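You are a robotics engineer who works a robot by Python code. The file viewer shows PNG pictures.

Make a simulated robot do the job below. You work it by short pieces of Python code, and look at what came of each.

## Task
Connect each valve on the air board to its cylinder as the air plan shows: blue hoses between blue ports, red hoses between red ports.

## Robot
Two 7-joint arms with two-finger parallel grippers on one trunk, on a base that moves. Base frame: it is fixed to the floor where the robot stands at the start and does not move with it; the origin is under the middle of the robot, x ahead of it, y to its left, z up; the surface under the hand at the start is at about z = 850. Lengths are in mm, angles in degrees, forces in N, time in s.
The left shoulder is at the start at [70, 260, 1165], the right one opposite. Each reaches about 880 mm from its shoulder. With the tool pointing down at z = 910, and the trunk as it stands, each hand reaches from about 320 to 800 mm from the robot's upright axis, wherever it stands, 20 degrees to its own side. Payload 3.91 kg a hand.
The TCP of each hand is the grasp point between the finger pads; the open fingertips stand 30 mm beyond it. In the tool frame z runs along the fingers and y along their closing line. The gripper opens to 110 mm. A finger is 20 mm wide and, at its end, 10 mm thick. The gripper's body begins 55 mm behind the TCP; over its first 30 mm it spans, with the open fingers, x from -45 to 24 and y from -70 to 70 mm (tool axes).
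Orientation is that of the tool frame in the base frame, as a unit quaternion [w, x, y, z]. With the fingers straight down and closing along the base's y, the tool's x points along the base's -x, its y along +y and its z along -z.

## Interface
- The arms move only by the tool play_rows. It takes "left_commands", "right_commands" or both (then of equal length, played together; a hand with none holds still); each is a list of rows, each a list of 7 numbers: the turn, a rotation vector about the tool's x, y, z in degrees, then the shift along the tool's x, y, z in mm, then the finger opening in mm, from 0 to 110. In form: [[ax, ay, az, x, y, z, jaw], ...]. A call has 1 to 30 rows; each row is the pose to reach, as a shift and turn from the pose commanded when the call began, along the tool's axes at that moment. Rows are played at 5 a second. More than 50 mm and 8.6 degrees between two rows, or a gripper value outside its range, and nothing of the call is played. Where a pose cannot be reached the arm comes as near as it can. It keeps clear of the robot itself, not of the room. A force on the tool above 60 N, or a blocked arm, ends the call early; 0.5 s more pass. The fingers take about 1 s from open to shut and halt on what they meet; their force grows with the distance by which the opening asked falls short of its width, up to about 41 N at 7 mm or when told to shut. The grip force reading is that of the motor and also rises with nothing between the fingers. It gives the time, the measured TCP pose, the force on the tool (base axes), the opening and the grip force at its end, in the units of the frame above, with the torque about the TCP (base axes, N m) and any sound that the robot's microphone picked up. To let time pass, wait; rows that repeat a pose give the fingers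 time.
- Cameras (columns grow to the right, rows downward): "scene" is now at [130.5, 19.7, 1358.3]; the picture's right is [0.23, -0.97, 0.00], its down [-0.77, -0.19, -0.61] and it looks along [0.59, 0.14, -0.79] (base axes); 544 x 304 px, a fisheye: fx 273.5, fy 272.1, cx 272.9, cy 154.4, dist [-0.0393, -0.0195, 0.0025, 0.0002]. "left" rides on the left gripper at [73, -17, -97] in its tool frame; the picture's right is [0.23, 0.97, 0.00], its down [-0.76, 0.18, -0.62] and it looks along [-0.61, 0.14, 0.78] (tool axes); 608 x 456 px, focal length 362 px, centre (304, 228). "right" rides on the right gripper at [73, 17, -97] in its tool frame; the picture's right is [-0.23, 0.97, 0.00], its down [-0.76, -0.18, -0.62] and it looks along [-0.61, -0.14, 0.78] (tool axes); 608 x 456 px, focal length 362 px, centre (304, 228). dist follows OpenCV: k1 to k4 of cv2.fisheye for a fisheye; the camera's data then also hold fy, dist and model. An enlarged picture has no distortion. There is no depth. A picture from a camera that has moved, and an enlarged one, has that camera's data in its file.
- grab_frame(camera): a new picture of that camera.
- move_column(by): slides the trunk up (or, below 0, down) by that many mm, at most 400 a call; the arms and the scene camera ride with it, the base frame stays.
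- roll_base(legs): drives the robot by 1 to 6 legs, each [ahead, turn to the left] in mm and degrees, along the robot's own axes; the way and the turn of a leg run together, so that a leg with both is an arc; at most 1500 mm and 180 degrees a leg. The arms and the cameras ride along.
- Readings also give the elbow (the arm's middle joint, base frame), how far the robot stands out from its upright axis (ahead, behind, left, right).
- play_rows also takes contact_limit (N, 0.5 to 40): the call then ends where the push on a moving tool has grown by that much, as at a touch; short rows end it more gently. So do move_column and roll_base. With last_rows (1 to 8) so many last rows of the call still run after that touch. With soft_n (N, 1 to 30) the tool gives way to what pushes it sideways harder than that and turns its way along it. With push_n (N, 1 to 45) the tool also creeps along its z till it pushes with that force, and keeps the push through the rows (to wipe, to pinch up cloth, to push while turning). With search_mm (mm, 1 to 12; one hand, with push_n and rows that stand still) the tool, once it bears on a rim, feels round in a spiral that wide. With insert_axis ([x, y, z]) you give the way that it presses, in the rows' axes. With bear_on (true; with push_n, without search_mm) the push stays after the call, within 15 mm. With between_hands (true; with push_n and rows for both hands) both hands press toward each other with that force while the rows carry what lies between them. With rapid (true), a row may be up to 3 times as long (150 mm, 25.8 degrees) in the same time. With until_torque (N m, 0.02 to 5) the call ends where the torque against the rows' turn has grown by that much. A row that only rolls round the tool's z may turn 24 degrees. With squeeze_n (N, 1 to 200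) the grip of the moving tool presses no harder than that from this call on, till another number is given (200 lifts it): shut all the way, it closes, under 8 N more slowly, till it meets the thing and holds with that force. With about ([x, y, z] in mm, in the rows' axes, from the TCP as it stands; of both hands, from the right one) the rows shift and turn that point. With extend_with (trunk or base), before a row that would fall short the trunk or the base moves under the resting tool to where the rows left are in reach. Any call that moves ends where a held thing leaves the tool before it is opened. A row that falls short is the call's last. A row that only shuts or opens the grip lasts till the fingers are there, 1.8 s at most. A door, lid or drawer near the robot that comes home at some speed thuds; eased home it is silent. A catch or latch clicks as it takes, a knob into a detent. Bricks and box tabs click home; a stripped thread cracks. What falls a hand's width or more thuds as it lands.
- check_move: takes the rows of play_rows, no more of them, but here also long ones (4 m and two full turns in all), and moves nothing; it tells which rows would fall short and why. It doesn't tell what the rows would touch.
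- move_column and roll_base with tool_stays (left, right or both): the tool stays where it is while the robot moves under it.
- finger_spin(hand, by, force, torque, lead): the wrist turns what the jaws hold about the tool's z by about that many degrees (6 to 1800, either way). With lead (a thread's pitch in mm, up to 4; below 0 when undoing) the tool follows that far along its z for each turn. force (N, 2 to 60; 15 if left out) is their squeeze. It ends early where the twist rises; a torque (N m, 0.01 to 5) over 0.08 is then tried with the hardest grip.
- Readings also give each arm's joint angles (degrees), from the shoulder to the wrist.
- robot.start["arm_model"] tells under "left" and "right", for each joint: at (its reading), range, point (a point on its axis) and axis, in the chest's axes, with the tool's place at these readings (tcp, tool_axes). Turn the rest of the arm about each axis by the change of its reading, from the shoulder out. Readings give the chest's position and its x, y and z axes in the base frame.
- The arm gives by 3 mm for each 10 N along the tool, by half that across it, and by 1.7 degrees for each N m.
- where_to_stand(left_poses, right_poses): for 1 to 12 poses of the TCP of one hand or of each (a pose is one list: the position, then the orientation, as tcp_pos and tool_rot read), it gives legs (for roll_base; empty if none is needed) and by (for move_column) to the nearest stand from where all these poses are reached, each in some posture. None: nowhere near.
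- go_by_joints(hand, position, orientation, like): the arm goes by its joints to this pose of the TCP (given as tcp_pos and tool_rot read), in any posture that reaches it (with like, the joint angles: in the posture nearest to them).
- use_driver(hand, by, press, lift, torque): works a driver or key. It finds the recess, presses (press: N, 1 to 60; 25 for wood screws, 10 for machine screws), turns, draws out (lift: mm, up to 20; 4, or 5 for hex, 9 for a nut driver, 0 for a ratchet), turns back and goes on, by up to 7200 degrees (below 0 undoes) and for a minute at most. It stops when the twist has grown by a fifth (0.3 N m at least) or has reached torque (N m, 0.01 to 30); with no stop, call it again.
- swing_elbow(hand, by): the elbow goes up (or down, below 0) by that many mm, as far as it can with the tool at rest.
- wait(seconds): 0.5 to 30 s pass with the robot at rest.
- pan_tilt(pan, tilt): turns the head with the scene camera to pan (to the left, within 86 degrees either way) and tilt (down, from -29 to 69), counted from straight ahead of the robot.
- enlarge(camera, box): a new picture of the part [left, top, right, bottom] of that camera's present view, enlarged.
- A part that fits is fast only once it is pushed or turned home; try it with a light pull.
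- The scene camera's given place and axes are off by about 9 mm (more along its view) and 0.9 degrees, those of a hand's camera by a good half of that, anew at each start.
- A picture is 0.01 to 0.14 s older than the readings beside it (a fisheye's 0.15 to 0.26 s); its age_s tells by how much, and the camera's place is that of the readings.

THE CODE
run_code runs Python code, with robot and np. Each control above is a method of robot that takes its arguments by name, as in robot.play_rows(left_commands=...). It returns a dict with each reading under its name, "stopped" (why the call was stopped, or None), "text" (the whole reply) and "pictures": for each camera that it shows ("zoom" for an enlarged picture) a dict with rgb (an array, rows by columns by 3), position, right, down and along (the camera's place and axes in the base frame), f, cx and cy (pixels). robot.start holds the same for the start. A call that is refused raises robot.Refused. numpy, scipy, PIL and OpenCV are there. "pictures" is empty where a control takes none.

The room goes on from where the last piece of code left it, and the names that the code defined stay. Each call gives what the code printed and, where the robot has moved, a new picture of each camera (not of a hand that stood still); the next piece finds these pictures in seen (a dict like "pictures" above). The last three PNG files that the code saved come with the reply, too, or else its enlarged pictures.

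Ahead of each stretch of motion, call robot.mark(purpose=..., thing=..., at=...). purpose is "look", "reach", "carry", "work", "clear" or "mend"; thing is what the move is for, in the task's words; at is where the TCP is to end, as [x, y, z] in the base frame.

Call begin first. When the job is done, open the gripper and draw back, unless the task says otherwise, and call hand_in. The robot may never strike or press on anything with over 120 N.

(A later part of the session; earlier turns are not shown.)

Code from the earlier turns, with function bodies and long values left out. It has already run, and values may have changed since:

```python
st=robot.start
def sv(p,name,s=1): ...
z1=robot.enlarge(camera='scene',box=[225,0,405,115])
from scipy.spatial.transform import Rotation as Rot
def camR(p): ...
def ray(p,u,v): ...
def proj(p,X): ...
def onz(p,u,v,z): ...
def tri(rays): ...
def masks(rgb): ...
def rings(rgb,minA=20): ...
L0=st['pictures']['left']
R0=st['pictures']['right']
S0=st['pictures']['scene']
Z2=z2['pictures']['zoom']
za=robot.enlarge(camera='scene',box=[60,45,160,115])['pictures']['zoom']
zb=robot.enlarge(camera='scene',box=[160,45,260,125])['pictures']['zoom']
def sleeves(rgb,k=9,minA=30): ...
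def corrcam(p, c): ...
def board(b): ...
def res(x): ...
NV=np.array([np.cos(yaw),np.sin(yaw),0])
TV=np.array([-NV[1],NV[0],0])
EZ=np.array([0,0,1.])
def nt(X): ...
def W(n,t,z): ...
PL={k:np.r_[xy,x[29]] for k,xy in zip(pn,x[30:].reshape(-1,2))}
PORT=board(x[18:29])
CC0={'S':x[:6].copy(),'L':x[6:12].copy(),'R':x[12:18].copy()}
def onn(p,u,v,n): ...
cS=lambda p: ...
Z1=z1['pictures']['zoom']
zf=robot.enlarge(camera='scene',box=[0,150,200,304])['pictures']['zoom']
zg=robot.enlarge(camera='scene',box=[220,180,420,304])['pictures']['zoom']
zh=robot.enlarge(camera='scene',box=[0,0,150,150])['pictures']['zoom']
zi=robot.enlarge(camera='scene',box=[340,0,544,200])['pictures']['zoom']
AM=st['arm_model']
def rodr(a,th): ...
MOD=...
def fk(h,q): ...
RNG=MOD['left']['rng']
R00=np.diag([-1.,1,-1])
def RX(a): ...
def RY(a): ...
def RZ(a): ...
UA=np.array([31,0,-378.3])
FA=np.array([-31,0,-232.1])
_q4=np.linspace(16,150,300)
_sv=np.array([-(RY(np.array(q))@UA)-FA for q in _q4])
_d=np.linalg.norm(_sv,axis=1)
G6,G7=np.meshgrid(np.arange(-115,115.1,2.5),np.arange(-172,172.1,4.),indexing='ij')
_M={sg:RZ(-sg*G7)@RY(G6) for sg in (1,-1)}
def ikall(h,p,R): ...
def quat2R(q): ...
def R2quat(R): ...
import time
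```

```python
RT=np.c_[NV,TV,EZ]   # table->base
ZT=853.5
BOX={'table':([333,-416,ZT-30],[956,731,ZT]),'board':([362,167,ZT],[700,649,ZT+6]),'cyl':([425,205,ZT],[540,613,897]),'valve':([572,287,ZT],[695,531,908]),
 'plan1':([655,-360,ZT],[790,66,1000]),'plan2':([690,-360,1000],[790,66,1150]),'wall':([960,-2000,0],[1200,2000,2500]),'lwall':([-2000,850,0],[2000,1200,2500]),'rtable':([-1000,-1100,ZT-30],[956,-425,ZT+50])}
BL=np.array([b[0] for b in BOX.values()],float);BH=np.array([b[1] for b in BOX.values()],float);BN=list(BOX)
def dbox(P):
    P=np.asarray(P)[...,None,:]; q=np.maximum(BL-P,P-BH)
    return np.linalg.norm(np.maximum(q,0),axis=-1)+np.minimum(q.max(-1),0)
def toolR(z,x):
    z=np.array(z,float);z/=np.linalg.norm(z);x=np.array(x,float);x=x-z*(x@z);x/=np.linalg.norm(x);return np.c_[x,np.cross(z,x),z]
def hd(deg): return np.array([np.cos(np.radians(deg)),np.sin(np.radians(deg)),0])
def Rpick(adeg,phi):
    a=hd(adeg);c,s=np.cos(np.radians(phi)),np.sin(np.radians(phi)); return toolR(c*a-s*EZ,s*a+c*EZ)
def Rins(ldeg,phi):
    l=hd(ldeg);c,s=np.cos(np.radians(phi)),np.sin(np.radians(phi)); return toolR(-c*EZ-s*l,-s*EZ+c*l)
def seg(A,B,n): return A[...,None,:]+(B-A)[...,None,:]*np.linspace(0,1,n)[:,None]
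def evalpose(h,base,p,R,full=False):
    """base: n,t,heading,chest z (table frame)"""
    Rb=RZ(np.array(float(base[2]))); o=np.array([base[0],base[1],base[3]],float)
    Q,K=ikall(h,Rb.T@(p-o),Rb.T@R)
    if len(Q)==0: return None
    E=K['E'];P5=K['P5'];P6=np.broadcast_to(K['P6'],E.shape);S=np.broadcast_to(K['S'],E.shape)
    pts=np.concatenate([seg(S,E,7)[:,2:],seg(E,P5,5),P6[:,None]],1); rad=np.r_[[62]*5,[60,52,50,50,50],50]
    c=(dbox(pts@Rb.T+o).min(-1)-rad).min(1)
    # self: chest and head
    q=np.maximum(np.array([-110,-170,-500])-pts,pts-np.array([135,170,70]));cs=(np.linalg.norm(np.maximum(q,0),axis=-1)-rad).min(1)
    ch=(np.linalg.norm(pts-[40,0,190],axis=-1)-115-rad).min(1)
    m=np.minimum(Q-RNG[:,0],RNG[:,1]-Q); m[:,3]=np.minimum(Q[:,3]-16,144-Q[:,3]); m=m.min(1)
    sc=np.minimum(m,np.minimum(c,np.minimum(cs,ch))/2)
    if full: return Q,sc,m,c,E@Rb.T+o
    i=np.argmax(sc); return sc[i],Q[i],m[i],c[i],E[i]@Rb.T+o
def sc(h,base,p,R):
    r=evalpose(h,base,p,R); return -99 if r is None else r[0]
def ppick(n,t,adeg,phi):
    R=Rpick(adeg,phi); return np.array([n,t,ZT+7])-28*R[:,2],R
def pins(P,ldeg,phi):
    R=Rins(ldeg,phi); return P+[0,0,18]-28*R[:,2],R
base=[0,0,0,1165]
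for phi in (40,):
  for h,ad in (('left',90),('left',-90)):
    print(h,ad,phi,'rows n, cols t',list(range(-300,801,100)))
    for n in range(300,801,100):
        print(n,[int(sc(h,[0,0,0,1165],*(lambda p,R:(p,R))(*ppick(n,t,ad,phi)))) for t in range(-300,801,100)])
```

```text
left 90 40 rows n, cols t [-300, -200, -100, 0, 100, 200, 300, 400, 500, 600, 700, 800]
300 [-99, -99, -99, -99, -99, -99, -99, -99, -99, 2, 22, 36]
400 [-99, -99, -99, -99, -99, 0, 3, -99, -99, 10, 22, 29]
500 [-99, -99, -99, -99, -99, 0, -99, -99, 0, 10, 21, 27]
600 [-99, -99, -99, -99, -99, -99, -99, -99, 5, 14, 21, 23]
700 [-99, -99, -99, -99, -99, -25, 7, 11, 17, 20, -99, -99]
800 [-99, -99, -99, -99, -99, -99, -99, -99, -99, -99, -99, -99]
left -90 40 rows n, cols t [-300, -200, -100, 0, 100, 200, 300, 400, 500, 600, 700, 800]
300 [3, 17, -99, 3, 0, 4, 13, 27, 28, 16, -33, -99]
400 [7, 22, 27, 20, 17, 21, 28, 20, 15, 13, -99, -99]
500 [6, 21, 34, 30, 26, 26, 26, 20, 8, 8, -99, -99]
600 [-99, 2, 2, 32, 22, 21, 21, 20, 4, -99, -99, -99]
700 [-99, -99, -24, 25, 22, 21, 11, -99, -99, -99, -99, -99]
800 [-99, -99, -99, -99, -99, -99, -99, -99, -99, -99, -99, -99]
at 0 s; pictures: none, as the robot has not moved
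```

```python
BL0,BH0=BL.copy(),BH.copy()
BL,BH=BL0[:1].copy(),BH0[:1].copy(); BL[0,:2]=-3000;BH[0,:2]=3000
for cz in (1250,1340,1425):
 for phi in (45,):
  for h,ad in (('left',90),('left',-90)):
    print(h,ad,phi,cz,'rows n, cols t',list(range(-300,801,100)))
    for n in range(200,801,100):
        print(n,' '.join('%4d'%int(sc(h,[0,0,0,cz],*ppick(n,t,ad,phi))) for t in range(-300,801,100)))
BL,BH=BL0.copy(),BH0.copy()
```

```text
left 90 45 1250 rows n, cols t [-300, -200, -100, 0, 100, 200, 300, 400, 500, 600, 700, 800]
200  -99  -99  -99  -99  -99  -99  -99  -99    0    8   22   40
300  -99  -99  -99  -99  -99  -99  -99  -99  -99   12   26   36
400  -99  -99  -99  -99  -99    2    1    0  -99   11   24   35
500  -99  -99  -99  -99  -99    1    2    1    2   14   24   40
600  -99  -99  -99  -99  -99  -99  -99    3    8   20   32  -99
700  -99  -99  -99  -99  -99  -99   12   18   16  -99  -99  -99
800  -99  -99  -99  -99  -99  -99  -99  -99  -99  -99  -99  -99
left -90 45 1250 rows n, cols t [-300, -200, -100, 0, 100, 200, 300, 400, 500, 600, 700, 800]
200   -6    7  -99    1  -99    0    9   12   16   17   21  -99
300    0   15   22   12    9  -99   20   13   16   15   11  -99
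400    2   18   32   28   26   28   28   16    6   12  -99  -99
500    0   16   30   42   44   40   30   20   12  -99  -99  -99
600  -99    7   23   35   41   36   28   20  -99  -99  -99  -99
700  -99  -99  -99   13   19   15  -99  -99  -99  -99  -99  -99
800  -99  -99  -99  -99  -99  -99  -99  -99  -99  -99  -99  -99
left 90 45 1340 rows n, cols t [-300, -200, -100, 0, 100, 200, 300, 400, 500, 600, 700, 800]
200  -99  -99  -99  -99  -99  -99  -99  -99    4   21   33   51
300  -99  -99  -99  -99  -99    0  -99  -99    2   16   31   47
400  -99  -99  -99  -99  -99    1    1    1    3   16   31   49
500  -99  -99  -99  -99  -99  -99    2    4    9   21   39   27
600  -99  -99  -99  -99  -99    8   12   15   25   32    9  -99
700  -99  -99  -99  -99  -99  -99  -99  -99  -99  -99  -99  -99
800  -99  -99  -99  -99  -99  -99  -99  -99  -99  -99  -99  -99
left -90 45 1340 rows n, cols t [-300, -200, -100, 0, 100, 200, 300, 400, 500, 600, 700, 800]
200   -4    7    7    7   13   12    8    4   11   21  -99  -99
300   -2   13   29   27   24   24   20   12    9   20  -99  -99
400   -2   14   29   40   37   32   24   16   12   15  -99  -99
500  -99   10   25   38   40   33   28   20   17  -99  -99  -99
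600  -99  -99   15   29   36   32   28    4  -99  -99  -99  -99
700  -99  -99  -99  -99  -99  -99  -99  -99  -99  -99  -99  -99
800  -99  -99  -99  -99  -99  -99  -99  -99  -99  -99  -99  -99
left 90 45 1425 rows n, cols t [-300, -200, -100, 0, 100, 200, 300, 400, 500, 600, 700, 800]
200  -99  -99  -99  -99  -99  -99  -99    0   14   30   50   55
300  -99  -99  -99  -99  -99  -99  -99    2   14   28   46   51
400  -99  -99  -99  -16  -99    0    2    6   16   31   46   32
500  -99  -99  -99  -99   -4    6    7   13   26   39   29  -99
600  -99  -99  -99  -99  -99  -99   14   22   18  -99  -99  -99
700  -99  -99  -99  -99  -99  -99  -99  -99  -99  -99  -99  -99
800  -99  -99  -99  -99  -99  -99  -99  -99  -99  -99  -99  -99
left -90 45 1425 rows n, cols t [-300, -200, -100, 0, 100, 200, 300, 400, 500, 600, 700, 800]
200   -7    7    7    7   16   12    9    9   18   24  -99  -99
300   -6   11   27   32   28   22   16   15   16   12  -99  -99
400  -11    8   24   36   32   28   24   20   20  -99  -99  -99
500  -99    0   18   31   35   31   26   24  -99  -99  -99  -99
600  -99  -99  -99   15   22   17  -99  -99  -99  -99  -99  -99
700  -99  -99  -99  -99  -99  -99  -99  -99  -99  -99  -99  -99
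800  -99  -99  -99  -99  -99  -99  -99  -99  -99  -99  -99  -99
at 0 s; pictures: none, as the robot has not moved
```

```python
PT={k:nt(v) for k,v in PORT.items()}; PLT={k:nt(v) for k,v in PL.items()}
def report(base,phi=45):
    print('BASE',base)
    for h in ('left','right'):
        print(' ',h,'lean:      ',' '.join('%4d'%l for l in range(0,360,30)))
        for k in ('vb0','vr0','vr2','vr4','cb0','cr0','cb2','cr2','cb4','cr4'):
            print('     ',k,'       ',' '.join('%4d'%int(sc(h,base,*pins(PT[k],l,phi))) for l in range(0,360,30)))
    for k in PLT:
        a=90 if k[-1]=='l' else -90
        print('  ',k,*[(h,[int(sc(h,base,*ppick(*PLT[k][:2],a+d,phi))) for d in (-25,0,25)]) for h in ('left','right')])
report([150,200,0,1250]); report([150,400,20,1200])
```

```text
BASE [150, 200, 0, 1250]
  left lean:          0   30   60   90  120  150  180  210  240  270  300  330
      vb0            4   11   24    5    6    5    2    4  -99    2    0    0
      vr0          -99  -99   23    9    7    7    8  -99  -99    1  -99    6
      vr2          -99   13   29   21   13  -99    8  -99    4    3  -99  -99
      vr4          -99   19   34   37   22   13   12   -1  -99  -99  -99  -99
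      cb0           15   10    9   11    7    4  -99  -99  -99  -99    1    2
      cr0           11   16   13   12    5    1  -99  -99  -99  -99    4    6
      cb2           15   25   22   10    2  -99  -99  -99  -99    3    7    9
      cr2           20   23    6    5  -99  -99  -99  -99  -99  -99    9   14
      cb4           16   30   31   15    5    2  -99  -99  -99  -99  -99  -99
      cr4           21   33   18    4  -99  -99  -99  -99  -99  -99  -99    4
  right lean:          0   30   60   90  120  150  180  210  240  270  300  330
      vb0          -99  -99  -99  -99  -99  -99  -99  -99    0    3  -99  -99
      vr0          -99  -99  -99  -99  -99  -99  -99  -99    0    2  -99  -99
      vr2          -99  -99  -99  -99  -99  -99  -10    2   15   16    8  -99
      vr4          -99  -99  -99  -99  -99  -99    5    9   27    6   -8    6
      cb0          -99  -99  -99  -99  -99  -99  -99  -99  -99  -99  -99  -99
      cr0          -99  -99  -99  -99  -99  -99  -99  -99  -99  -99  -99  -99
      cb2          -99  -99  -99  -99  -99  -99  -99   -2    8   17   14    0
      cr2          -99  -99  -99  -99  -99  -99  -99   -8    0   13   14    3
      cb4            9  -99  -99  -99  -99  -99  -99    8    8   19   16    5
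      cr4           14  -99  -99  -99  -99  -99  -99   -8    0    8   22   22
   A_l ('left', [-99, -99, -99]) ('right', [-99, -99, 7])
   A_r ('left', [-99, -99, -99]) ('right', [-99, 3, 1])
   B_l ('left', [-99, -99, -99]) ('right', [4, 3, 24])
   B_r ('left', [-99, -99, -99]) ('right', [9, -6, 10])
   C_l ('left', [-99, -99, -99]) ('right', [8, 18, 17])
   C_r ('left', [-99, -99, -99]) ('right', [10, 9, 17])
   D_l ('left', [-99, -99, -99]) ('right', [3, 24, 2])
   D_r ('left', [-99, -99, -99]) ('right', [2, 3, 15])
   E_l ('left', [-99, -99, -99]) ('right', [17, -13, -30])
   E_r ('left', [-99, -99, -99]) ('right', [-20, -4, 19])
   F_l ('left', [5, 2, 3]) ('right', [-99, -99, -99])
   F_r ('left', [18, 28, 30]) ('right', [-99, -99, -99])
   G_l ('left', [18, 9, 12]) ('right', [-99, -99, -99])
   G_r ('left', [21, 33, 28]) ('right', [-99, -99, -3])
   H_l ('left', [32, -99, -99]) ('right', [-99, -99, -99])
   H_r ('left', [-99, -99, 24]) ('right', [-99, -99, -99])
   I_l ('left', [-99, -99, -99]) ('right', [0, -99, -99])
   J_l ('left', [-99, -99, -99]) ('right', [-37, -99, -99])
BASE [150, 400, 20, 1200]
  left lean:          0   30   60   90  120  150  180  210  240  270  300  330
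      vb0          -99    6    5  -13  -15   10    8  -99  -99  -99  -99  -99
      vr0          -99    2   16   -2  -14    5   13  -99  -99  -99  -99  -99
      vr2          -99  -99    8   15   16   16    2  -99  -99  -99  -99  -99
      vr4          -99  -99  -99   10   12    3  -11  -99  -99  -99  -99  -99
      cb0            1    5  -37  -68  -99    1    0  -99  -99  -99  -99  -99
      cr0           12   -5  -46  -89  -89  -99  -99  -99  -99  -99  -99    0
      cb2          -99    5   16    8    0  -31  -99  -99  -99  -99  -99  -99
      cr2          -99   12   14    0    5    1  -99  -99  -99  -99  -99  -99
      cb4          -99  -99  -99    3    0  -14  -99  -99  -99  -99  -99  -99
      cr4          -99  -99    0    3  -30  -25  -99  -99  -99  -99  -99  -99
  right lean:          0   30   60   90  120  150  180  210  240  270  300  330
      vb0           20  -99  -99  -99  -99  -99  -99    5    7    8   19   34
      vr0            9  -99  -99  -99  -99  -99   -4   11   13   14   22   32
      vr2           15  -99  -99    0    0    0    1    0    5    7   12   23
      vr4           12    3    2    3    3    1  -99  -99    2    6    5   13
      cb0           15    2  -99  -99  -99  -99  -99  -99  -99   16   30   32
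      cr0           17  -99  -99  -99  -99  -99  -99  -99    6    8   20   30
      cb2           27   17    8    0  -99  -99  -99  -99  -99  -99  -99   18
      cr2           25   23   10   -3  -99  -99  -99  -99  -99  -99  -99   12
      cb4           11   13    7  -99  -99  -99  -99  -99  -99  -99   10    7
      cr4          -99  -99    6  -99  -99  -99  -99  -99  -99  -99  -99    5
   A_l ('left', [-99, -99, -99]) ('right', [-99, 0, 1])
   A_r ('left', [-99, -99, -99]) ('right', [34, 27, 21])
   B_l ('left', [-99, -99, -99]) ('right', [1, 9, 14])
   B_r ('left', [-99, -99, -99]) ('right', [34, 35, 34])
   C_l ('left', [-99, -99, -99]) ('right', [7, 16, 16])
   C_r ('left', [-99, -99, -99]) ('right', [17, 38, 38])
   D_l ('left', [-99, -99, -99]) ('right', [6, 15, 2])
   D_r ('left', [-99, -99, -99]) ('right', [2, 34, 34])
   E_l ('left', [-99, -99, -99]) ('right', [17, -13, -30])
   E_r ('left', [-99, -99, -99]) ('right', [-20, -4, 27])
   F_l ('left', [1, -99, -99]) ('right', [28, 26, 37])
   F_r ('left', [-99, -99, -99]) ('right', [6, 0, -99])
   G_l ('left', [4, -99, -99]) ('right', [30, 30, 19])
   G_r ('left', [-99, -99, -99]) ('right', [4, 0, 1])
   H_l ('left', [-99, -99, -99]) ('right', [30, 11, -99])
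   H_r ('left', [-99, -99, -99]) ('right', [-4, 7, 4])
   I_l ('left', [-99, -99, -99]) ('right', [6, 1, -26])
   J_l ('left', [-99, -99, -99]) ('right', [1, -4, -99])
at 0 s; pictures: none, as the robot has not moved
```

```python
report([50,200,0,1400]); report([0,0,-14.35,1400]); report([120,400,10,1400])
```

```text
vr4          -99  -99   10   40   47   45   36   23   10   -3  -99  -99
      cb0          -99  -99   15   18   15   33   31   31   13    3    2   16
      cr0           11   10   26    8   14   33   24   22    9    0    4    8
      cb2          -99   11   34   33   35   30   28   14  -99    0  -99  -99
      cr2           10   23   37   24   30   22    4    6  -99    2    3    4
      cb4           -2   11   32   42   41   35   25    7  -99  -99  -99  -99
      cr4          -99   22   37   41   31   28   16  -99  -99  -99  -99  -99
  right lean:          0   30   60   90  120  150  180  210  240  270  300  330
      vb0          -99  -99  -99  -99  -99  -99  -99  -99  -99  -99  -99  -99
      vr0          -99  -99  -99  -99  -99  -99  -99  -99  -99  -99  -99  -99
      vr2          -99  -99  -99  -99  -99  -99  -99   -1    4  -99  -99  -99
      vr4          -99  -99  -99  -99  -99  -99    2   15   20   14  -99  -99
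      cb0          -99  -99  -99  -99  -99  -99  -99  -99  -99  -99  -99  -99
      cr0          -99  -99  -99  -99  -99  -99  -99  -99  -99  -99  -99  -99
      cb2          -99  -99  -99  -99  -99  -99  -13    0   10   10   -2  -99
      cr2          -99  -99  -99  -99  -99  -99  -13    0   10   12    4  -99
      cb4          -99  -99  -99  -99  -99    5   18   30   37   36   20    6
      cr4          -99  -99  -99  -99  -99  -99   15   28   33   39   31   16
   A_l ('left', [-99, -99, -99]) ('right', [29, 32, 24])
   A_r ('left', [-99, -99, -99]) ('right', [9, 16, 32])
   B_l ('left', [-99, -99, -99]) ('right', [41, 36, 24])
   B_r ('left', [-99, -99, -99]) ('right', [13, 18, 37])
   C_l ('left', [-99, -99, -99]) ('right', [44, 36, 17])
   C_r ('left', [-99, -99, -99]) ('right', [17, 25, 43])
   D_l ('left', [-99, -99, -99]) ('right', [45, 34, 2])
   D_r ('left', [-99, -99, -99]) ('right', [2, 24, 40])
   E_l ('left', [-99, -99, -99]) ('right', [17, -13, -99])
   E_r ('left', [-99, -99, -99]) ('right', [-99, -4, 27])
   F_l ('left', [25, -99, -99]) ('right', [-99, -99, -99])
   F_r ('left', [-99, -99, 1]) ('right', [-99, -99, -99])
   G_l ('left', [-99, -99, -99]) ('right', [-99, -99, -99])
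   G_r ('left', [-99, -99, -99]) ('right', [-99, -99, -99])
   H_l ('left', [-99, -99, -99]) ('right', [-99, -99, -99])
   H_r ('left', [-99, -99, -99]) ('right', [-99, -99, -99])
   I_l ('left', [-99, -99, -99]) ('right', [-99, -99, -99])
   J_l ('left', [-99, -99, -99]) ('right', [-99, -99, -99])
BASE [0, 0, -14.35, 1400]
  left lean:          0   30   60   90  120  150  180  210  240  270  300  330
      vb0          -99  -99  -99  -99   33   59   53   47   36   20   23  -99
      vr0          -99  -99  -99  -99   17   51   60   55   40   25    6  -99
      vr2          -99  -99  -99  -99   44   61   50   48   26   14   11  -99
      vr4          -99  -99  -99   31   58   52   43   41   16    7    7  -99
      cb0          -99  -99  -99  -99   21   51   57   47   46   25   34   10
      cr0            3  -99  -99    0   36   40   44   40   39   22   29   25
      cb2          -99  -99   14   47   59   43   34   30   18    7   15   17
      cr2            9   10   28   56   49   36   26   23   14    3    9   22
      cb4          -99   16   35   54   40   30   26   17    1    3    2    6
      cr4           14   25   40   43   31   22   18    9  -99    3    5    8
  right lean:          0   30   60   90  120  150  180  210  240  270  300  330
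      vb0          -99  -99  -99  -99  -99  -99  -99  -99  -99  -99  -99  -99
      vr0          -99  -99  -99  -99  -99  -99  -99  -99  -99  -99  -99  -99
      vr2          -99  -99  -99  -99  -99  -99  -99  -99  -99  -99  -99  -99
      vr4          -99  -99  -99  -99  -99  -99  -99  -99  -99  -99  -99  -99
      cb0          -99  -99  -99  -99  -99  -99  -99  -99  -99  -99  -99  -99
      cr0          -99  -99  -99  -99  -99  -99  -99  -99  -99  -99  -99  -99
      cb2          -99  -99  -99  -99  -99  -99  -99  -99  -99  -99  -99  -99
      cr2          -99  -99  -99  -99  -99  -99  -99  -99  -99  -99  -99  -99
      cb4          -99  -99  -99  -99  -99  -99  -99  -99  -99  -99  -99  -99
      cr4          -99  -99  -99  -99  -99  -99  -99  -15   -8  -99  -99  -99
   A_l ('left', [-99, 3, 6]) ('right', [9, 7, -1])
   A_r ('left', [-1, 3, 0]) ('right', [1, 0, 9])
   B_l ('left', [1, 1, -99]) ('right', [4, -1, -99])
   B_r ('left', [-99, -1, -1]) ('right', [8, 8, 17])
   C_l ('left', [1, -99, 5]) ('right', [5, -2, -99])
   C_r ('left', [-99, -99, -10]) ('right', [5, 16, 26])
   D_l ('left', [3, -99, 2]) ('right', [-4, -99, -99])
   D_r ('left', [-99, -99, -3]) ('right', [-99, 10, 22])
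   E_l ('left', [17, -99, -99]) ('right', [-99, -99, -99])
   E_r ('left', [-99, -99, -99]) ('right', [-99, -99, 13])
   F_l ('left', [1, -99, -99]) ('right', [-99, -99, -99])
   F_r ('left', [-99, -99, 30]) ('right', [-99, -99, -99])
   G_l ('left', [-99, -99, -99]) ('right', [-99, -99, -99])
   G_r ('left', [-99, -99, 14]) ('right', [-99, -99, -99])
   H_l ('left', [-99, -99, -99]) ('right', [-99, -99, -99])
   H_r ('left', [-99, -99, -99]) ('right', [-99, -99, -99])
   I_l ('left', [-99, -99, -99]) ('right', [-99, -99, -99])
   J_l ('left', [-99, -99, -99]) ('right', [-99, -99, -99])
BASE [120, 400, 10, 1400]
  left lean:          0   30   60   90  120  150  180  210  240  270  300  330
      vb0          -99    1   22    3   14   22   21   14    1  -99  -99  -99
      vr0          -99  -99   15    8   17   22   20   15    1  -11  -99  -99
      vr2          -99  -99    7   22   20   22   14    0  -99  -99  -99  -99
      vr4          -99  -99  -99   11   16   10   -1  -99  -99  -99  -99  -99
      cb0          -99   18    2    0   -2   25    3    7  -99  -99  -99  -99
      cr0           13    2    5   -2  -12   19   -9    1  -99  -99   -2    4
      cb2          -99    5   23   12   22   17   14    3  -99  -99  -99  -99
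      cr2          -99   13   15    7   21    5   -4  -99  -99  -99  -99  -99
      cb4          -99  -99   -3    6    6   -2  -99  -99  -99  -99  -99  -99
      cr4          -99  -99    1    8    7   -3  -99  -99  -99  -99  -99  -99
  right lean:          0   30   60   90  120  150  180  210  240  270  300  330
      vb0          -99  -99  -99  -99  -10    2   15   28   36   37   30   12
      vr0          -99  -99  -99  -99  -12    2   16   28   36   36   26    1
      vr2          -99  -99  -99  -99  -99    7   25   36   42   33   38   10
      vr4          -99  -99    1  -99    1    8   30   31   39   12   11   15
      cb0          -99  -99  -99  -99  -99  -99   -2   10   22   26   21    6
      cr0          -99  -99  -99  -99  -99  -99   -6    5   19   24   21    9
      cb2           14  -99  -99  -99  -99  -99   10    9   27   35   40   33
      cr2           20    2  -99  -99  -99  -99   -4   -1   19   26   37   33
      cb4           18    9    5    2  -99    0   12   17   24   35   19   12
      cr4           18   12    8    2  -99  -31   -7  -99   17   26   35   27
   A_l ('left', [-99, -99, -99]) ('right', [20, 13, 4])
   A_r ('left', [-99, -99, -99]) ('right', [35, 53, 54])
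   B_l ('left', [-99, -99, -99]) ('right', [32, 20, 8])
   B_r ('left', [-99, -99, -99]) ('right', [37, 48, 55])
   C_l ('left', [-99, -99, -99]) ('right', [36, 22, 8])
   C_r ('left', [-99, -99, -99]) ('right', [17, 49, 55])
   D_l ('left', [-99, -99, -99]) ('right', [36, 24, 2])
   D_r ('left', [-99, -99, -99]) ('right', [2, 34, 55])
   E_l ('left', [-99, -99, -99]) ('right', [17, -13, -30])
   E_r ('left', [-99, -99, -99]) ('right', [-99, -4, 27])
   F_l ('left', [-3, -99, -99]) ('right', [16, 7, -99])
   F_r ('left', [-99, -99, -99]) ('right', [12, 15, 18])
   G_l ('left', [-99, -99, -99]) ('right', [-99, -99, -99])
   G_r ('left', [-99, -99, -99]) ('right', [-99, 17, 23])
   H_l ('left', [-99, -99, -99]) ('right', [-99, -99, -99])
   H_r ('left', [-99, -99, -99]) ('right', [-99, -99, -99])
   I_l ('left', [-99, -99, -99]) ('right', [-99, -99, -99])
   J_l ('left', [-99, -99, -99]) ('right', [-99, -99, -99])
at 0 s; pictures: none, as the robot has not moved
```

```python
def best(h,base,poses,zs):
    r=[(sc(h,list(base)+[z],*p),z) for p in poses for z in zs]; return max(r)
tasks={'F_l':[ppick(727,589,100,48)],'G_l':[ppick(788,660,85,45)],'H_l':[ppick(888,628,80,45)],'I_l':[ppick(899,285,70,45)],'J_l':[ppick(918,165,55,45)],
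 'F_r':[ppick(720,118,-90,45)],'G_r':[ppick(750,185,-90,45)],'H_r':[ppick(855,154,-85,45)],
 'vb0':[pins(PT['vb0'],270,45)],'vr4':[pins(PT['vr4'],270,45)],'cb0':[pins(PT['cb0'],210,45)],'cr0':[pins(PT['cr0'],210,45)],'cr2':[pins(PT['cr2'],210,45)],'cr4':[pins(PT['cr4'],210,45)],
 'A_l':[ppick(363,132,90,45)],'D_l':[ppick(537,130,90,45)],'tail':[ppick(500,-50,-90,45)]}
print(' '*16,' '.join('%8s'%k for k in tasks))
t0=time.time()
for n in (60,160):
  for t in (380,480):
    for th in (0,15,30,45):
        r=[best('right',(n,t,th),v,(1180,1260,1340,1425)) for v in tasks.values()]
        print('%16s'%str((n,t,th)),' '.join('%3d/%4d'%a for a in r))
print(time.time()-t0)
```

```text
F_l      G_l      H_l      I_l      J_l      F_r      G_r      H_r      vb0      vr4      cb0      cr0      cr2      cr4      A_l      D_l     tail
    (60, 380, 0) -99/1425 -99/1425 -99/1425 -99/1425 -99/1425  10/1260   6/1180 -99/1425  28/1180  23/1425   1/1340   0/1340  26/1425  25/1425  24/1340  34/1180  10/1425
   (60, 380, 15)  23/1180 -99/1425 -99/1425  21/1180 -13/1180  16/1425  14/1340   7/1180  42/1340  16/1425  15/1340  12/1340  14/1340  19/1425  18/1425  32/1260  10/1425
   (60, 380, 30)  39/1260  37/1180 -99/1425  21/1260  -5/1180  19/1425  20/1425  25/1260  50/1425  13/1180  28/1425  22/1425   7/1425  17/1425  20/1425  32/1425  16/1340
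   (60, 380, 45)  39/1340  41/1260  24/1260  21/1340  -5/1260  25/1340  23/1340  33/1260  42/1425  14/1180  26/1425  16/1425  -1/1425  12/1425  24/1425  34/1425  22/1340
    (60, 480, 0)  10/1180 -99/1425 -99/1425 -99/1425 -99/1425  18/1340  15/1260 -99/1425  40/1180  26/1425  17/1340  16/1340  27/1425  26/1425  18/1180  28/1180  22/1425
   (60, 480, 15)  37/1180  26/1180 -99/1425  14/1180 -18/1180  24/1425  17/1340  20/1180  48/1425  22/1425  30/1340  21/1425  12/1425  22/1425  20/1260  34/1180  21/1425
   (60, 480, 30)  39/1340  41/1260  24/1180  21/1260  -5/1180  26/1425  24/1425  30/1260  47/1425  22/1180  24/1425  20/1425  17/1425  22/1425  27/1425  34/1425  28/1425
   (60, 480, 45)  39/1425  41/1340  24/1340  20/1340  -5/1180  30/1340  30/1340  34/1260  39/1425  24/1180  19/1425  11/1425  15/1425   9/1425  28/1425  31/1425  37/1425
   (160, 380, 0)   9/1180 -99/1425 -99/1425   9/1260  -7/1180  15/1425   7/1340   9/1260  28/1260  11/1425  -1/1340 -13/1425 -13/1425   8/1425  12/1425  28/1260   6/1425
  (160, 380, 15)  31/1180  22/1180  16/1180  20/1340  -5/1260   6/1425  15/1425  17/1340  37/1425   6/1180  10/1340   1/1425 -22/1425  15/1425   8/1425  24/1425   8/1425
  (160, 380, 30)  39/1340  41/1180  24/1260  21/1425  -5/1340   8/1425   7/1425  23/1425  38/1425   5/1180  19/1425   9/1425 -25/1425  16/1425  12/1425  24/1425  14/1425
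  (160, 380, 45)  39/1425  41/1425  24/1425  21/1425  -5/1425  17/1260  16/1425  24/1425  29/1425   5/1425  13/1425   5/1425 -25/1425  11/1425  13/1425  31/1425  16/1425
   (160, 480, 0)  24/1180  13/1180 -99/1425  17/1260  -6/1180  24/1425  15/1425  17/1260  40/1340  17/1180  14/1340 -13/1425 -13/1340  19/1425  12/1260  28/1180  18/1425
  (160, 480, 15)  38/1260  36/1180  24/1260  21/1340  -5/1260  11/1425  15/1425  21/1340  42/1425  14/1180  18/1425 -11/1425 -18/1425  18/1425  12/1425  25/1260  21/1425
  (160, 480, 30)  39/1425  41/1340  24/1340  21/1425  -5/1340  16/1425  14/1425  28/1425  32/1425  12/1425  15/1425 -15/1425  -8/1425  19/1425  20/1425  32/1425  22/1425
  (160, 480, 45)  39/1425  41/1425  24/1425  21/1425  -5/1340  25/1260  22/1260  32/1180  26/1425  14/1260   0/1425 -25/1425 -10/1425   8/1340  21/1425  31/1425  32/1425
3.8054094314575195
at 0 s; pictures: none, as the robot has not moved
```

```python
robot.mark(purpose='reach',thing='air board',at=[457,7,1316])
r=robot.move_column(by=175)
print(r['text'])
S1=robot.grab_frame(camera='scene')['pictures']['scene']
R1=robot.grab_frame(camera='right')['pictures']['right']
L1=robot.grab_frame(camera='left')['pictures']['left']
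r1=r
zp=robot.enlarge(camera='scene',box=[225,40,385,160])['pictures']['zoom']
zq=robot.enlarge(camera='scene',box=[170,70,270,150])['pictures']['zoom']
sv(np.hstack([zp['rgb'],zq['rgb']]),'a.png')
```

```text
time_s: 2.6
left_tcp_pos: [344.9, 503.5, 1355.3]
left_tool_rot: [0.001, 0.0, 1.0, -0.001]
left_wrist_force: [0.4, -0.1, 0.5]
left_wrist_torque: [0.0, 0.02, 0.0]
left_gripper_width: 110.0
left_grasp_force: 0.0
left_joint angles: [2.5, 139.0, 3.7, 113.2, -71.5, 46.7, 121.7]
left_elbow: [87.9, 506.6, 1627.9]
right_tcp_pos: [457.7, 4.5, 1316.1]
right_tool_rot: [0.0, 0.0, 1.0, 0.001]
right_wrist_force: [0.1, -0.2, 0.5]
right_wrist_torque: [0.01, 0.01, 0.02]
right_gripper_width: 110.1
right_grasp_force: 0.1
right_joint angles: [137.6, -1.6, -111.3, 94.0, -63.1, 45.9, -172.4]
right_elbow: [335.0, -218.6, 1609.7]
trunk travel left (down, up): [-850.0, 90.0]
robot x, y, heading: [0.6, -0.1, 0.0]
stands out: [505.0, 284.0, 587.0, 323.0]
chest position: [-0.6, 0.9, 1339.5]
chest axes: [[1.0, 0.0, -0.0004], [0.0, 1.0, -0.0005], [0.0004, 0.0005, 1.0]]
head pan, tilt: [13.6, 52.3]
at 3 s; pictures: scene, right, left, a.png
```

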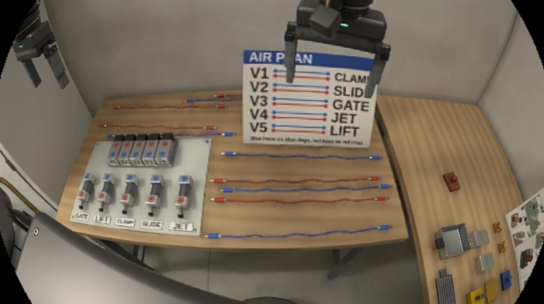

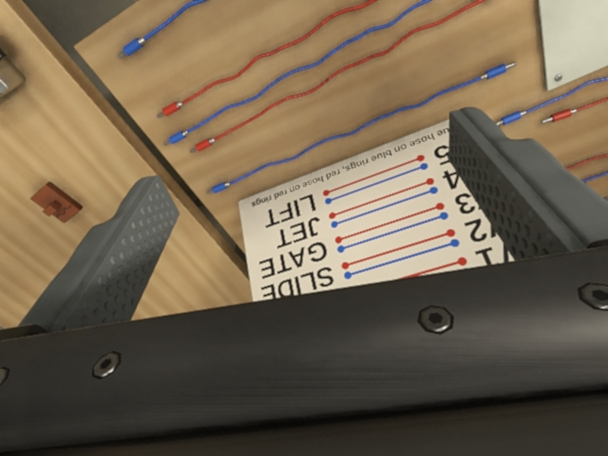

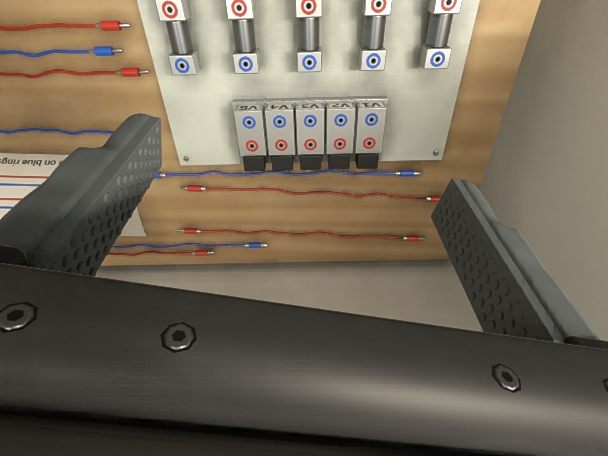

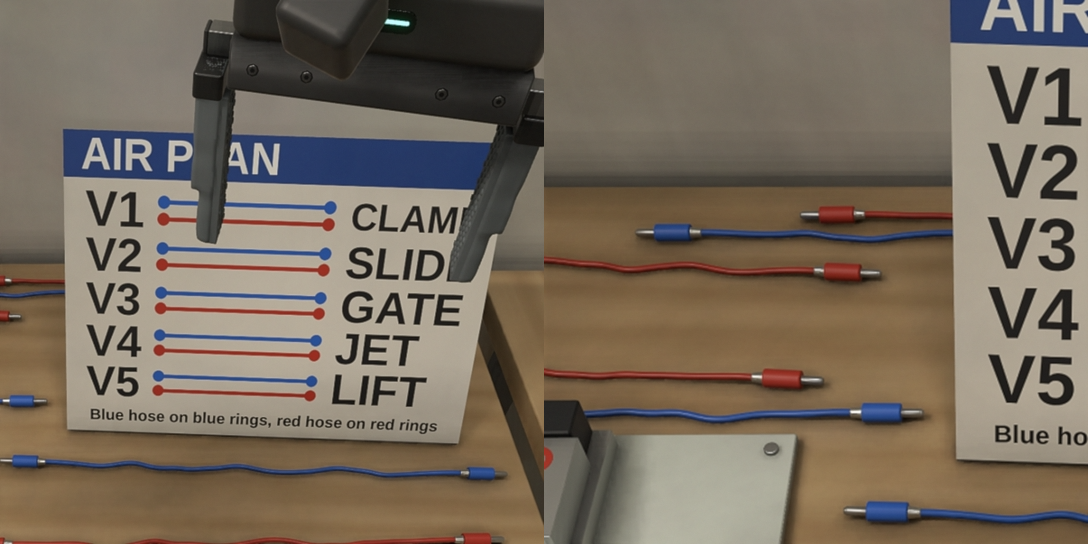

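```python
ZL1a=robot.enlarge(camera='left',box=[140,0,480,130])['pictures']['zoom']
ZL1b=robot.enlarge(camera='left',box=[140,90,480,280])['pictures']['zoom']
ZS1a=robot.enlarge(camera='scene',box=[60,110,210,240])['pictures']['zoom']
robot.mark(purpose='look',thing='floor left of the robot',at=[457,5,1316])
r=robot.pan_tilt(pan=70,tilt=40)
S2=robot.grab_frame(camera='scene')['pictures']['scene']
sv(S2,'a.png',2); sv(ZL1b,'b.png',1.5)
```

```text
at 4 s; pictures: scene, a.png, b.png
```

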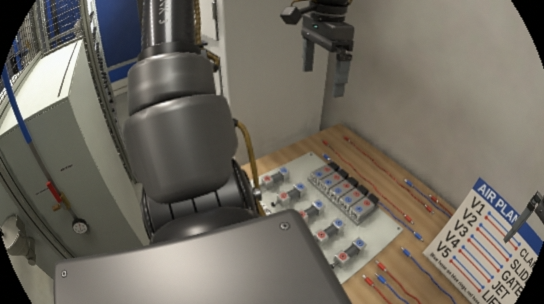

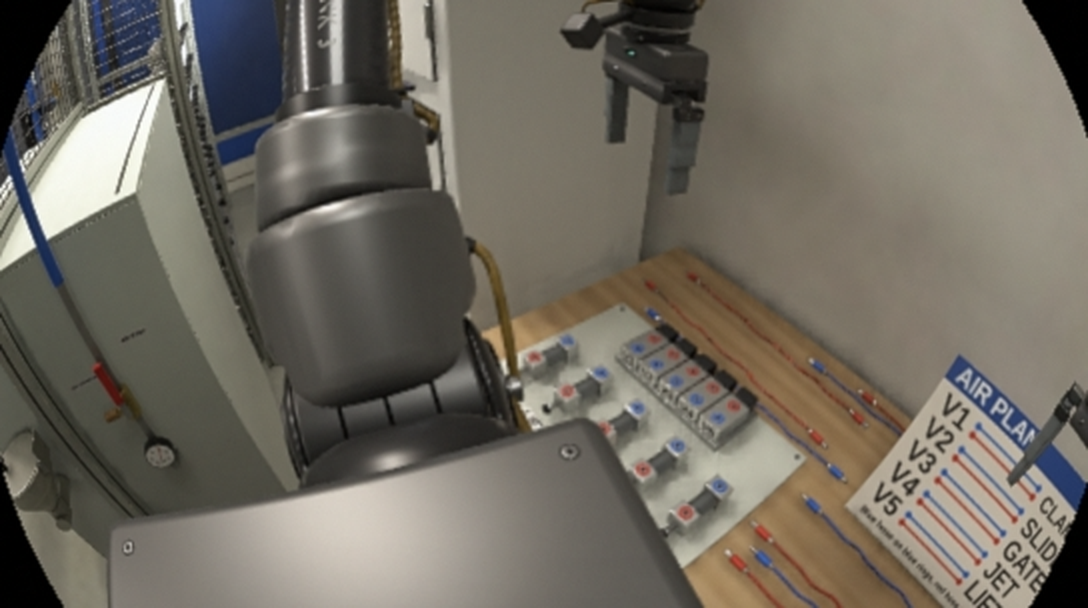

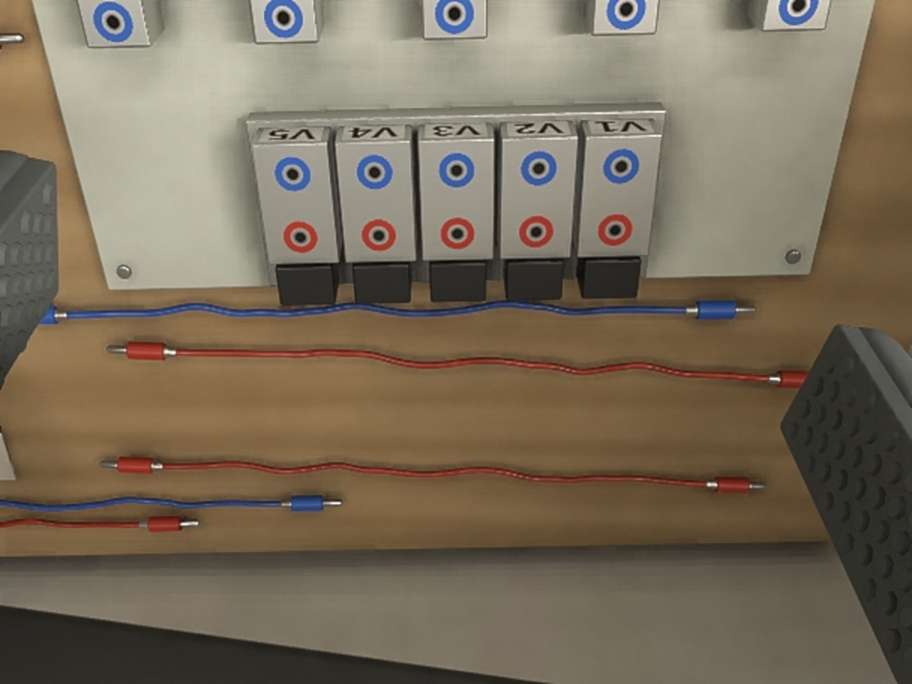

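```python
zk=robot.enlarge(camera='scene',box=[0,150,150,304])['pictures']['zoom']
zl=robot.enlarge(camera='scene',box=[40,0,240,250])['pictures']['zoom']
zm=robot.enlarge(camera='scene',box=[200,0,380,200])['pictures']['zoom']
zn=robot.enlarge(camera='scene',box=[330,130,490,290])['pictures']['zoom']
sv(np.hstack([zk['rgb'],zl['rgb']]),'a.png');sv(np.hstack([zm['rgb'],zn['rgb']]),'b.png')
print(S2['position'],S2['along'])
```

```text
[  82.6   89.5 1551.8] [ 0.3  0.7 -0.6]
at 4 s; pictures: a.png, b.png
```

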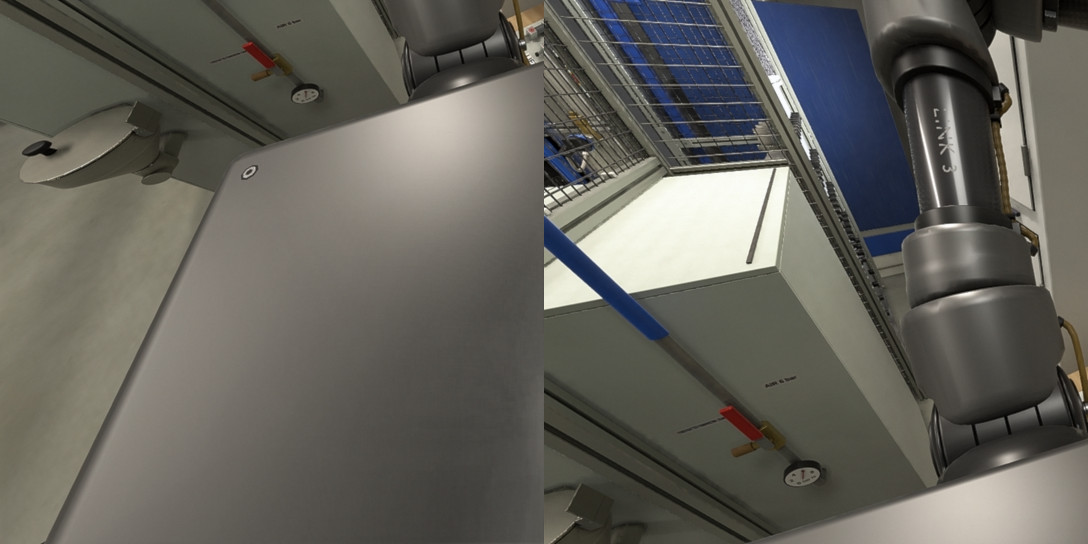

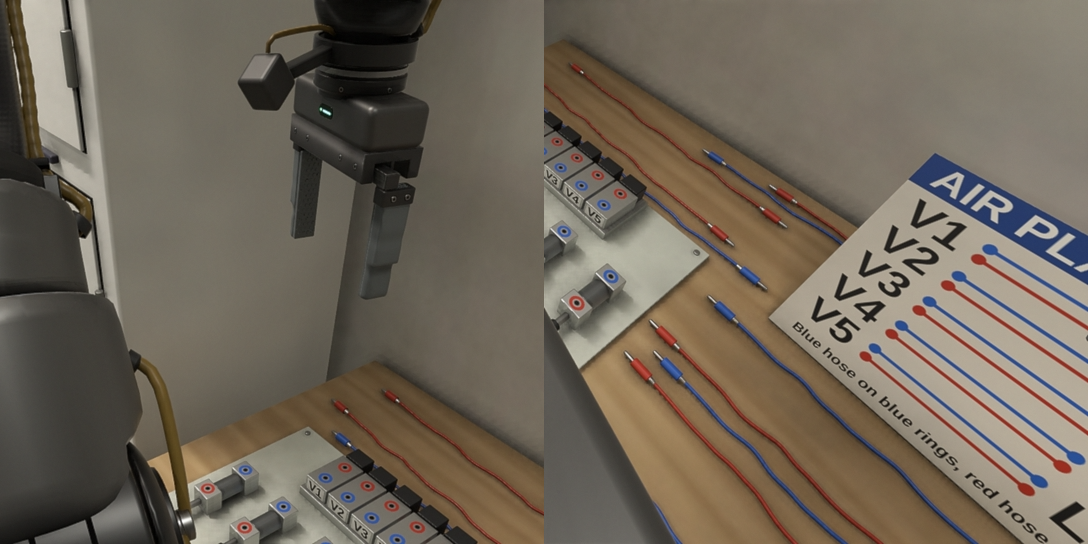

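```python
def ont(p,u,v,t):
    o,d=ray(p,u,v); return o+d*(t-o@TV)/(d@TV)
print('floor line',nt(onz(cS(zk),180,182,0)),nt(onz(cS(zk),212,190,0)),nt(onz(cS(zk),0,121,0)),nt(onz(cS(zk),45,135,0)))
for t in (600,700,800,900):
    print(t,'cab corner',nt(ont(cS(zl),777-544,268,t)),nt(ont(cS(zl),915-544,480,t)),'gauge',nt(ont(cS(zl),802-544,474,t)))
print('cab far bottom',nt(onz(cS(zl),927-544,405,0)),nt(onz(cS(zl),925-544,470,0)))
# pier corner with back wall: two views
o,d=ray(cS(zm),330,378);print(nt(o),nt(d*1000))
for n in (960,980,1000,1030): print(n,nt(onn(cS(zm),330,378,n)),nt(onn(cS(zm),345,200,n)),nt(onn(cS(Z2),215,140,n)))
for t in (850,900): print('pier edge',nt(ont(cS(zm),90,0,t)),nt(ont(cS(zm),118,300,t)))
print('plan top left',tri([ray(cS(Z1),45,123),ray(cS(zp),63,129),ray(cS(zn),934-544,153)]),nt(tri([ray(cS(Z1),45,123),ray(cS(zp),63,129),ray(cS(zn),934-544,153)])[0]))
print('plan bl',nt(tri([ray(cS(zb),989-544,393),ray(cS(zq),957-544,459),ray(cS(zn),769-544,318)])[0]))
cL=lambda p: corrcam(p,CC0['L'])
print('back edge',nt(onz(cL(ZL1b),0,556/1.5,ZT)),nt(onz(cL(ZL1b),825/1.5,541/1.5,ZT)))
print('J',nt(onz(cL(ZL1b),163/1.5,524/1.5,860)),'I',nt(onz(cL(ZL1b),308/1.5,503/1.5,860)),'Fl',nt(onz(cL(ZL1b),715/1.5,310/1.5,860)))
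for z in (895,905,915): print('solenoid',nt(onz(cL(ZL1b),585/1.5,297/1.5,z)),nt(onz(cL(ZL1b),637/1.5,296/1.5,z)))
print('sol',nt(tri([ray(cL(ZL1b),638/1.5,296/1.5),ray(cS(za),281,369)])[0]))
print('chest',onz(cS(S2),295,210,1339+70),onz(cS(S2),55,265,1339+70))
```

```text
floor line [-1189.1  1425.6     0. ] [-1045.7  1285.     -0. ] [-2179.4  2489.3     0. ] [-1905.4  2201.8     0. ]
600 cab corner [ -17.6  600.  1374.2] [-28.2 600.  883.4] gauge [-157.3  600.  1033.5]
700 cab corner [ -38.7  700.  1340.6] [-51.3 700.  759.1] gauge [-204.3  700.   937. ]
800 cab corner [ -59.9  800.  1306.9] [-74.4 800.  634.9] gauge [-251.2  800.   840.4]
900 cab corner [ -81.1  900.  1273.3] [-97.5 900.  510.6] gauge [-298.2  900.   743.9]
cab far bottom [ -27.1 1805.4    0. ] [-138.4 1341.6    0. ]
[  97.2   58.1 1556.7] [ 604.2  554.4 -572.3]
960 [960.  849.8 739.4] [ 960.   881.7 1132.4] [960.  862.5 779.5]
980 [980.  868.2 720.5] [ 980.   900.8 1122.6] [980.  883.4 765.5]
1000 [1000.   886.5  701.5] [1000.   919.9 1112.8] [1000.   904.3  751.5]
1030 [1030.   914.   673.1] [1030.   948.5 1098. ] [1030.   935.7  730.5]
pier edge [ 465.1  850.  1469.5] [ 459.5  850.  1087.6]
pier edge [ 488.4  900.  1463.9] [ 482.4  900.  1058. ]
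plan top left (array([ 794.2,  260.7, 1113.7]), [np.float64(0.7424157728437462), np.float64(1.6010706938854642), np.float64(1.4603711226309526)]) [ 834.    55.7 1113.7]
plan bl [682.6  63.1 855.9]
back edge [959.5  14.4 853.5] [959.7 719.8 853.5]
J [920.1 164.3 860. ] I [900.2 286.5 860. ] Fl [728.8 589.7 860. ]
solenoid [696.7 492.6 895. ] [696.8 526.4 895. ]
solenoid [691.1 491.1 905. ] [691.1 524.2 905. ]
solenoid [685.5 489.5 915. ] [685.5 522.  915. ]
sol [692.5 525.1 903.2]
chest [ 134.7  181.  1409. ] [ -51.3  177.7 1409. ]
at 4 s; pictures: none, as the robot has not moved
```

```python
print(zl['f'], 63*zl['f']/36)
BOX['plan2']=([740,-360,1000],[840,62,1120]); BOX['plan1']=([660,-360,ZT],[860,66,1000])
BOX['lwall']=([450,850,0],[2000,1200,2500]); BOX['cab']=([-2000,800,0],[-50,1500,1400])
BL=np.array([b[0] for b in BOX.values()],float);BH=np.array([b[1] for b in BOX.values()],float);BN=list(BOX)
CAMT={'left':(np.array([73,-17,-97.]),None),'right':(np.array([73,17,-97.]),None)}
for h,p in (('left',L0),('right',R0)):
    Rt=quat2R(st[h+'_tool_rot']); CAMT[h]=(Rt.T@(p['position']-np.array(st[h+'_tcp_pos'])),Rt.T@camR(p))
    print(CAMT[h][0],np.round(CAMT[h][1]*1000))
B1=[80,450,30,1340]
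res_=[]
for cam in ([330,740,1230],[380,750,1250],[420,760,1250],[330,700,1280]):
  cam=np.array(cam,float); v=np.array([560,400,900])-cam; v/=np.linalg.norm(v)
  for roll in range(0,360,15):
    # board centre 14 deg above the picture's middle
    Rc=toolR(v,np.cross(v,EZ))@RZ(np.array(float(roll)))@RX(np.array(-14.))
    R=Rc@CAMT['left'][1].T; p=cam-R@CAMT['left'][0]
    r=evalpose('left',B1,p,R,True)
    if r is None: continue
    Q,s_,m,c,E=r; s2=np.minimum(s_,(800-E[:,1])/2+10); i=np.argmax(s2)
    res_.append((s2[i],cam,roll,p,R,Q[i],E[i]))
res_.sort(key=lambda a:-a[0])
for a in res_[:16]: print(int(a[0]),a[1],a[2],'tcp',a[3],'z',a[4][:,2],'x',a[4][:,0],a[5],a[6])
```

```text
328.9 575.5749999999999
[ 73.5 -15.3 -97.4] [[ 228. -764. -604.]
 [ 974.  178.  143.]
 [  -1. -621.  784.]]
[ 74.5  14.2 -97.8] [[-226. -762. -607.]
 [ 974. -174. -144.]
 [   4. -624.  782.]]
8 [ 330.  700. 1280.] 195 tcp [ 385.6  612.4 1214. ] z [ 0.3 -0.2 -0.9] x [-0.2  0.9 -0.3] [ 149.4   -3.6 -130.2  135.2  -12.1    0.4  112. ] [ 214.7  773.7 1653.7]
6 [ 330.  700. 1280.] 165 tcp [ 397.6  620.7 1214.7] z [ 0.1 -0.4 -0.9] x [-0.6  0.7 -0.4] [ 144.9   -0.4 -136.7  127.3   -3.4   15.   131.4] [ 227.   807.2 1636.4]
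4 [ 330.  700. 1280.] 210 tcp [ 378.9  610.2 1211.6] z [ 0.4 -0.2 -0.9] x [ 0.1  1.  -0.2] [ 146.2   -2.5 -122.2  139.8  -23.7   -9.1  104. ] [ 225.3  785.  1643.9]
2 [ 330.  700. 1280.] 150 tcp [ 402.1  626.2 1213. ] z [ 0.1 -0.4 -0.9] x [-0.7  0.6 -0.3] [ 144.2   -1.4 -144.2  124.4    7.2   20.   142.4] [ 233.1  807.4 1631.8]
1 [ 330.  740. 1230.] 195 tcp [ 384.   643.7 1175.8] z [ 0.3 -0.3 -0.9] x [-0.1  0.9 -0.4] [ 144.    -3.1 -145.5  138.6    2.5  -11.2   96. ] [ 239.2  798.1 1630. ]
0 [ 330.  740. 1230.] 210 tcp [ 377.4  641.7 1173.2] z [ 0.4 -0.3 -0.8] x [ 0.1  1.  -0.3] [ 144.5   -5.7 -145.6  143.3    2.6  -23.    84. ] [ 244.8  781.5 1630.1]
0 [ 420.  760. 1250.] 180 tcp [ 457.1  659.  1190.5] z [ 0.1 -0.4 -0.9] x [-0.1  0.9 -0.4] [ 139.4   -2.6 -146.7  116.1    3.3   19.8   96. ] [ 257.2  813.  1609.6]
-6 [ 420.  760. 1250.] 165 tcp [ 463.9  661.9 1190.2] z [ 0.  -0.4 -0.9] x [-0.3  0.8 -0.4] [ 135.6   -0.7 -145.2  110.6    2.1   29.   108. ] [ 266.5  832.2 1592.4]
-8 [ 380.  750. 1250.] 240 tcp [ 402.1  651.5 1179.7] z [ 0.6 -0.3 -0.8] x [0.6 0.8 0.1] [ 138.3    1.2 -143.6  143.    -0.1  -31.9   44. ] [ 250.   836.4 1606.2]
-14 [ 330.  740. 1230.] 180 tcp [ 390.5  647.  1176.9] z [ 0.3 -0.4 -0.9] x [-0.3  0.8 -0.4] [ 140.1    4.2 -140.7  134.3   -3.9    0.   107.1] [ 232.6  848.  1615.3]
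-14 [ 420.  760. 1250.] 210 tcp [ 443.1  657.  1187. ] z [ 0.3 -0.3 -0.9] x [ 0.3  0.9 -0.2] [ 137.3    3.5 -138.1  127.2   -8.4   -1.3   68. ] [ 246.6  849.4 1602.7]
-16 [ 420.  760. 1250.] 150 tcp [ 469.8  665.9 1188.4] z [-0.  -0.5 -0.9] x [-0.6  0.7 -0.4] [ 131.5    1.4 -144.1  105.6    2.    36.9  120. ] [ 275.3  852.5 1572. ]
-21 [ 380.  750. 1250.] 165 tcp [ 434.1  656.5 1191.2] z [ 0.1 -0.4 -0.9] x [-0.4  0.8 -0.4] [ 135.1    5.1 -138.3  118.9   -6.5   21.1  112. ] [ 249.8  863.1 1592. ]
-21 [ 330.  700. 1280.] 135 tcp [ 405.3  632.3 1210.2] z [ 0.  -0.5 -0.9] x [-0.9  0.4 -0.3] [ 137.4    6.  -139.8  122.4    2.1   23.6  152. ] [ 237.9  863.9 1602.3]
-22 [ 380.  750. 1250.] 225 tcp [ 407.6  649.8 1184.3] z [ 0.5 -0.3 -0.8] x [ 0.4  0.9 -0.1] [ 135.6    6.2 -132.   139.1  -16.5  -20.3   64. ] [ 244.   865.5 1595.8]
-25 [ 380.  750. 1250.] 180 tcp [ 427.7  652.9 1191.5] z [ 0.2 -0.4 -0.9] x [-0.2  0.9 -0.4] [ 134.9    6.7 -132.7  123.8  -14.4   12.2  100. ] [ 244.7  870.1 1592.3]
at 4 s; pictures: none, as the robot has not moved
```

```python
robot.mark(purpose='look',thing='cabinet left of the robot',at=[457,5,1316])
r=robot.pan_tilt(pan=86,tilt=18)
S3=robot.grab_frame(camera='scene')['pictures']['scene']
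print(S3['position'],S3['along'])
zo=robot.enlarge(camera='scene',box=[90,100,294,304])['pictures']['zoom']
sv(S3,'a.png',2); sv(np.hstack([zo['rgb'],zl['rgb']]),'b.png')
```

```text
[  57.6  105.6 1590.5] [ 0.1  0.9 -0.3]
at 6 s; pictures: scene, a.png, b.png
```

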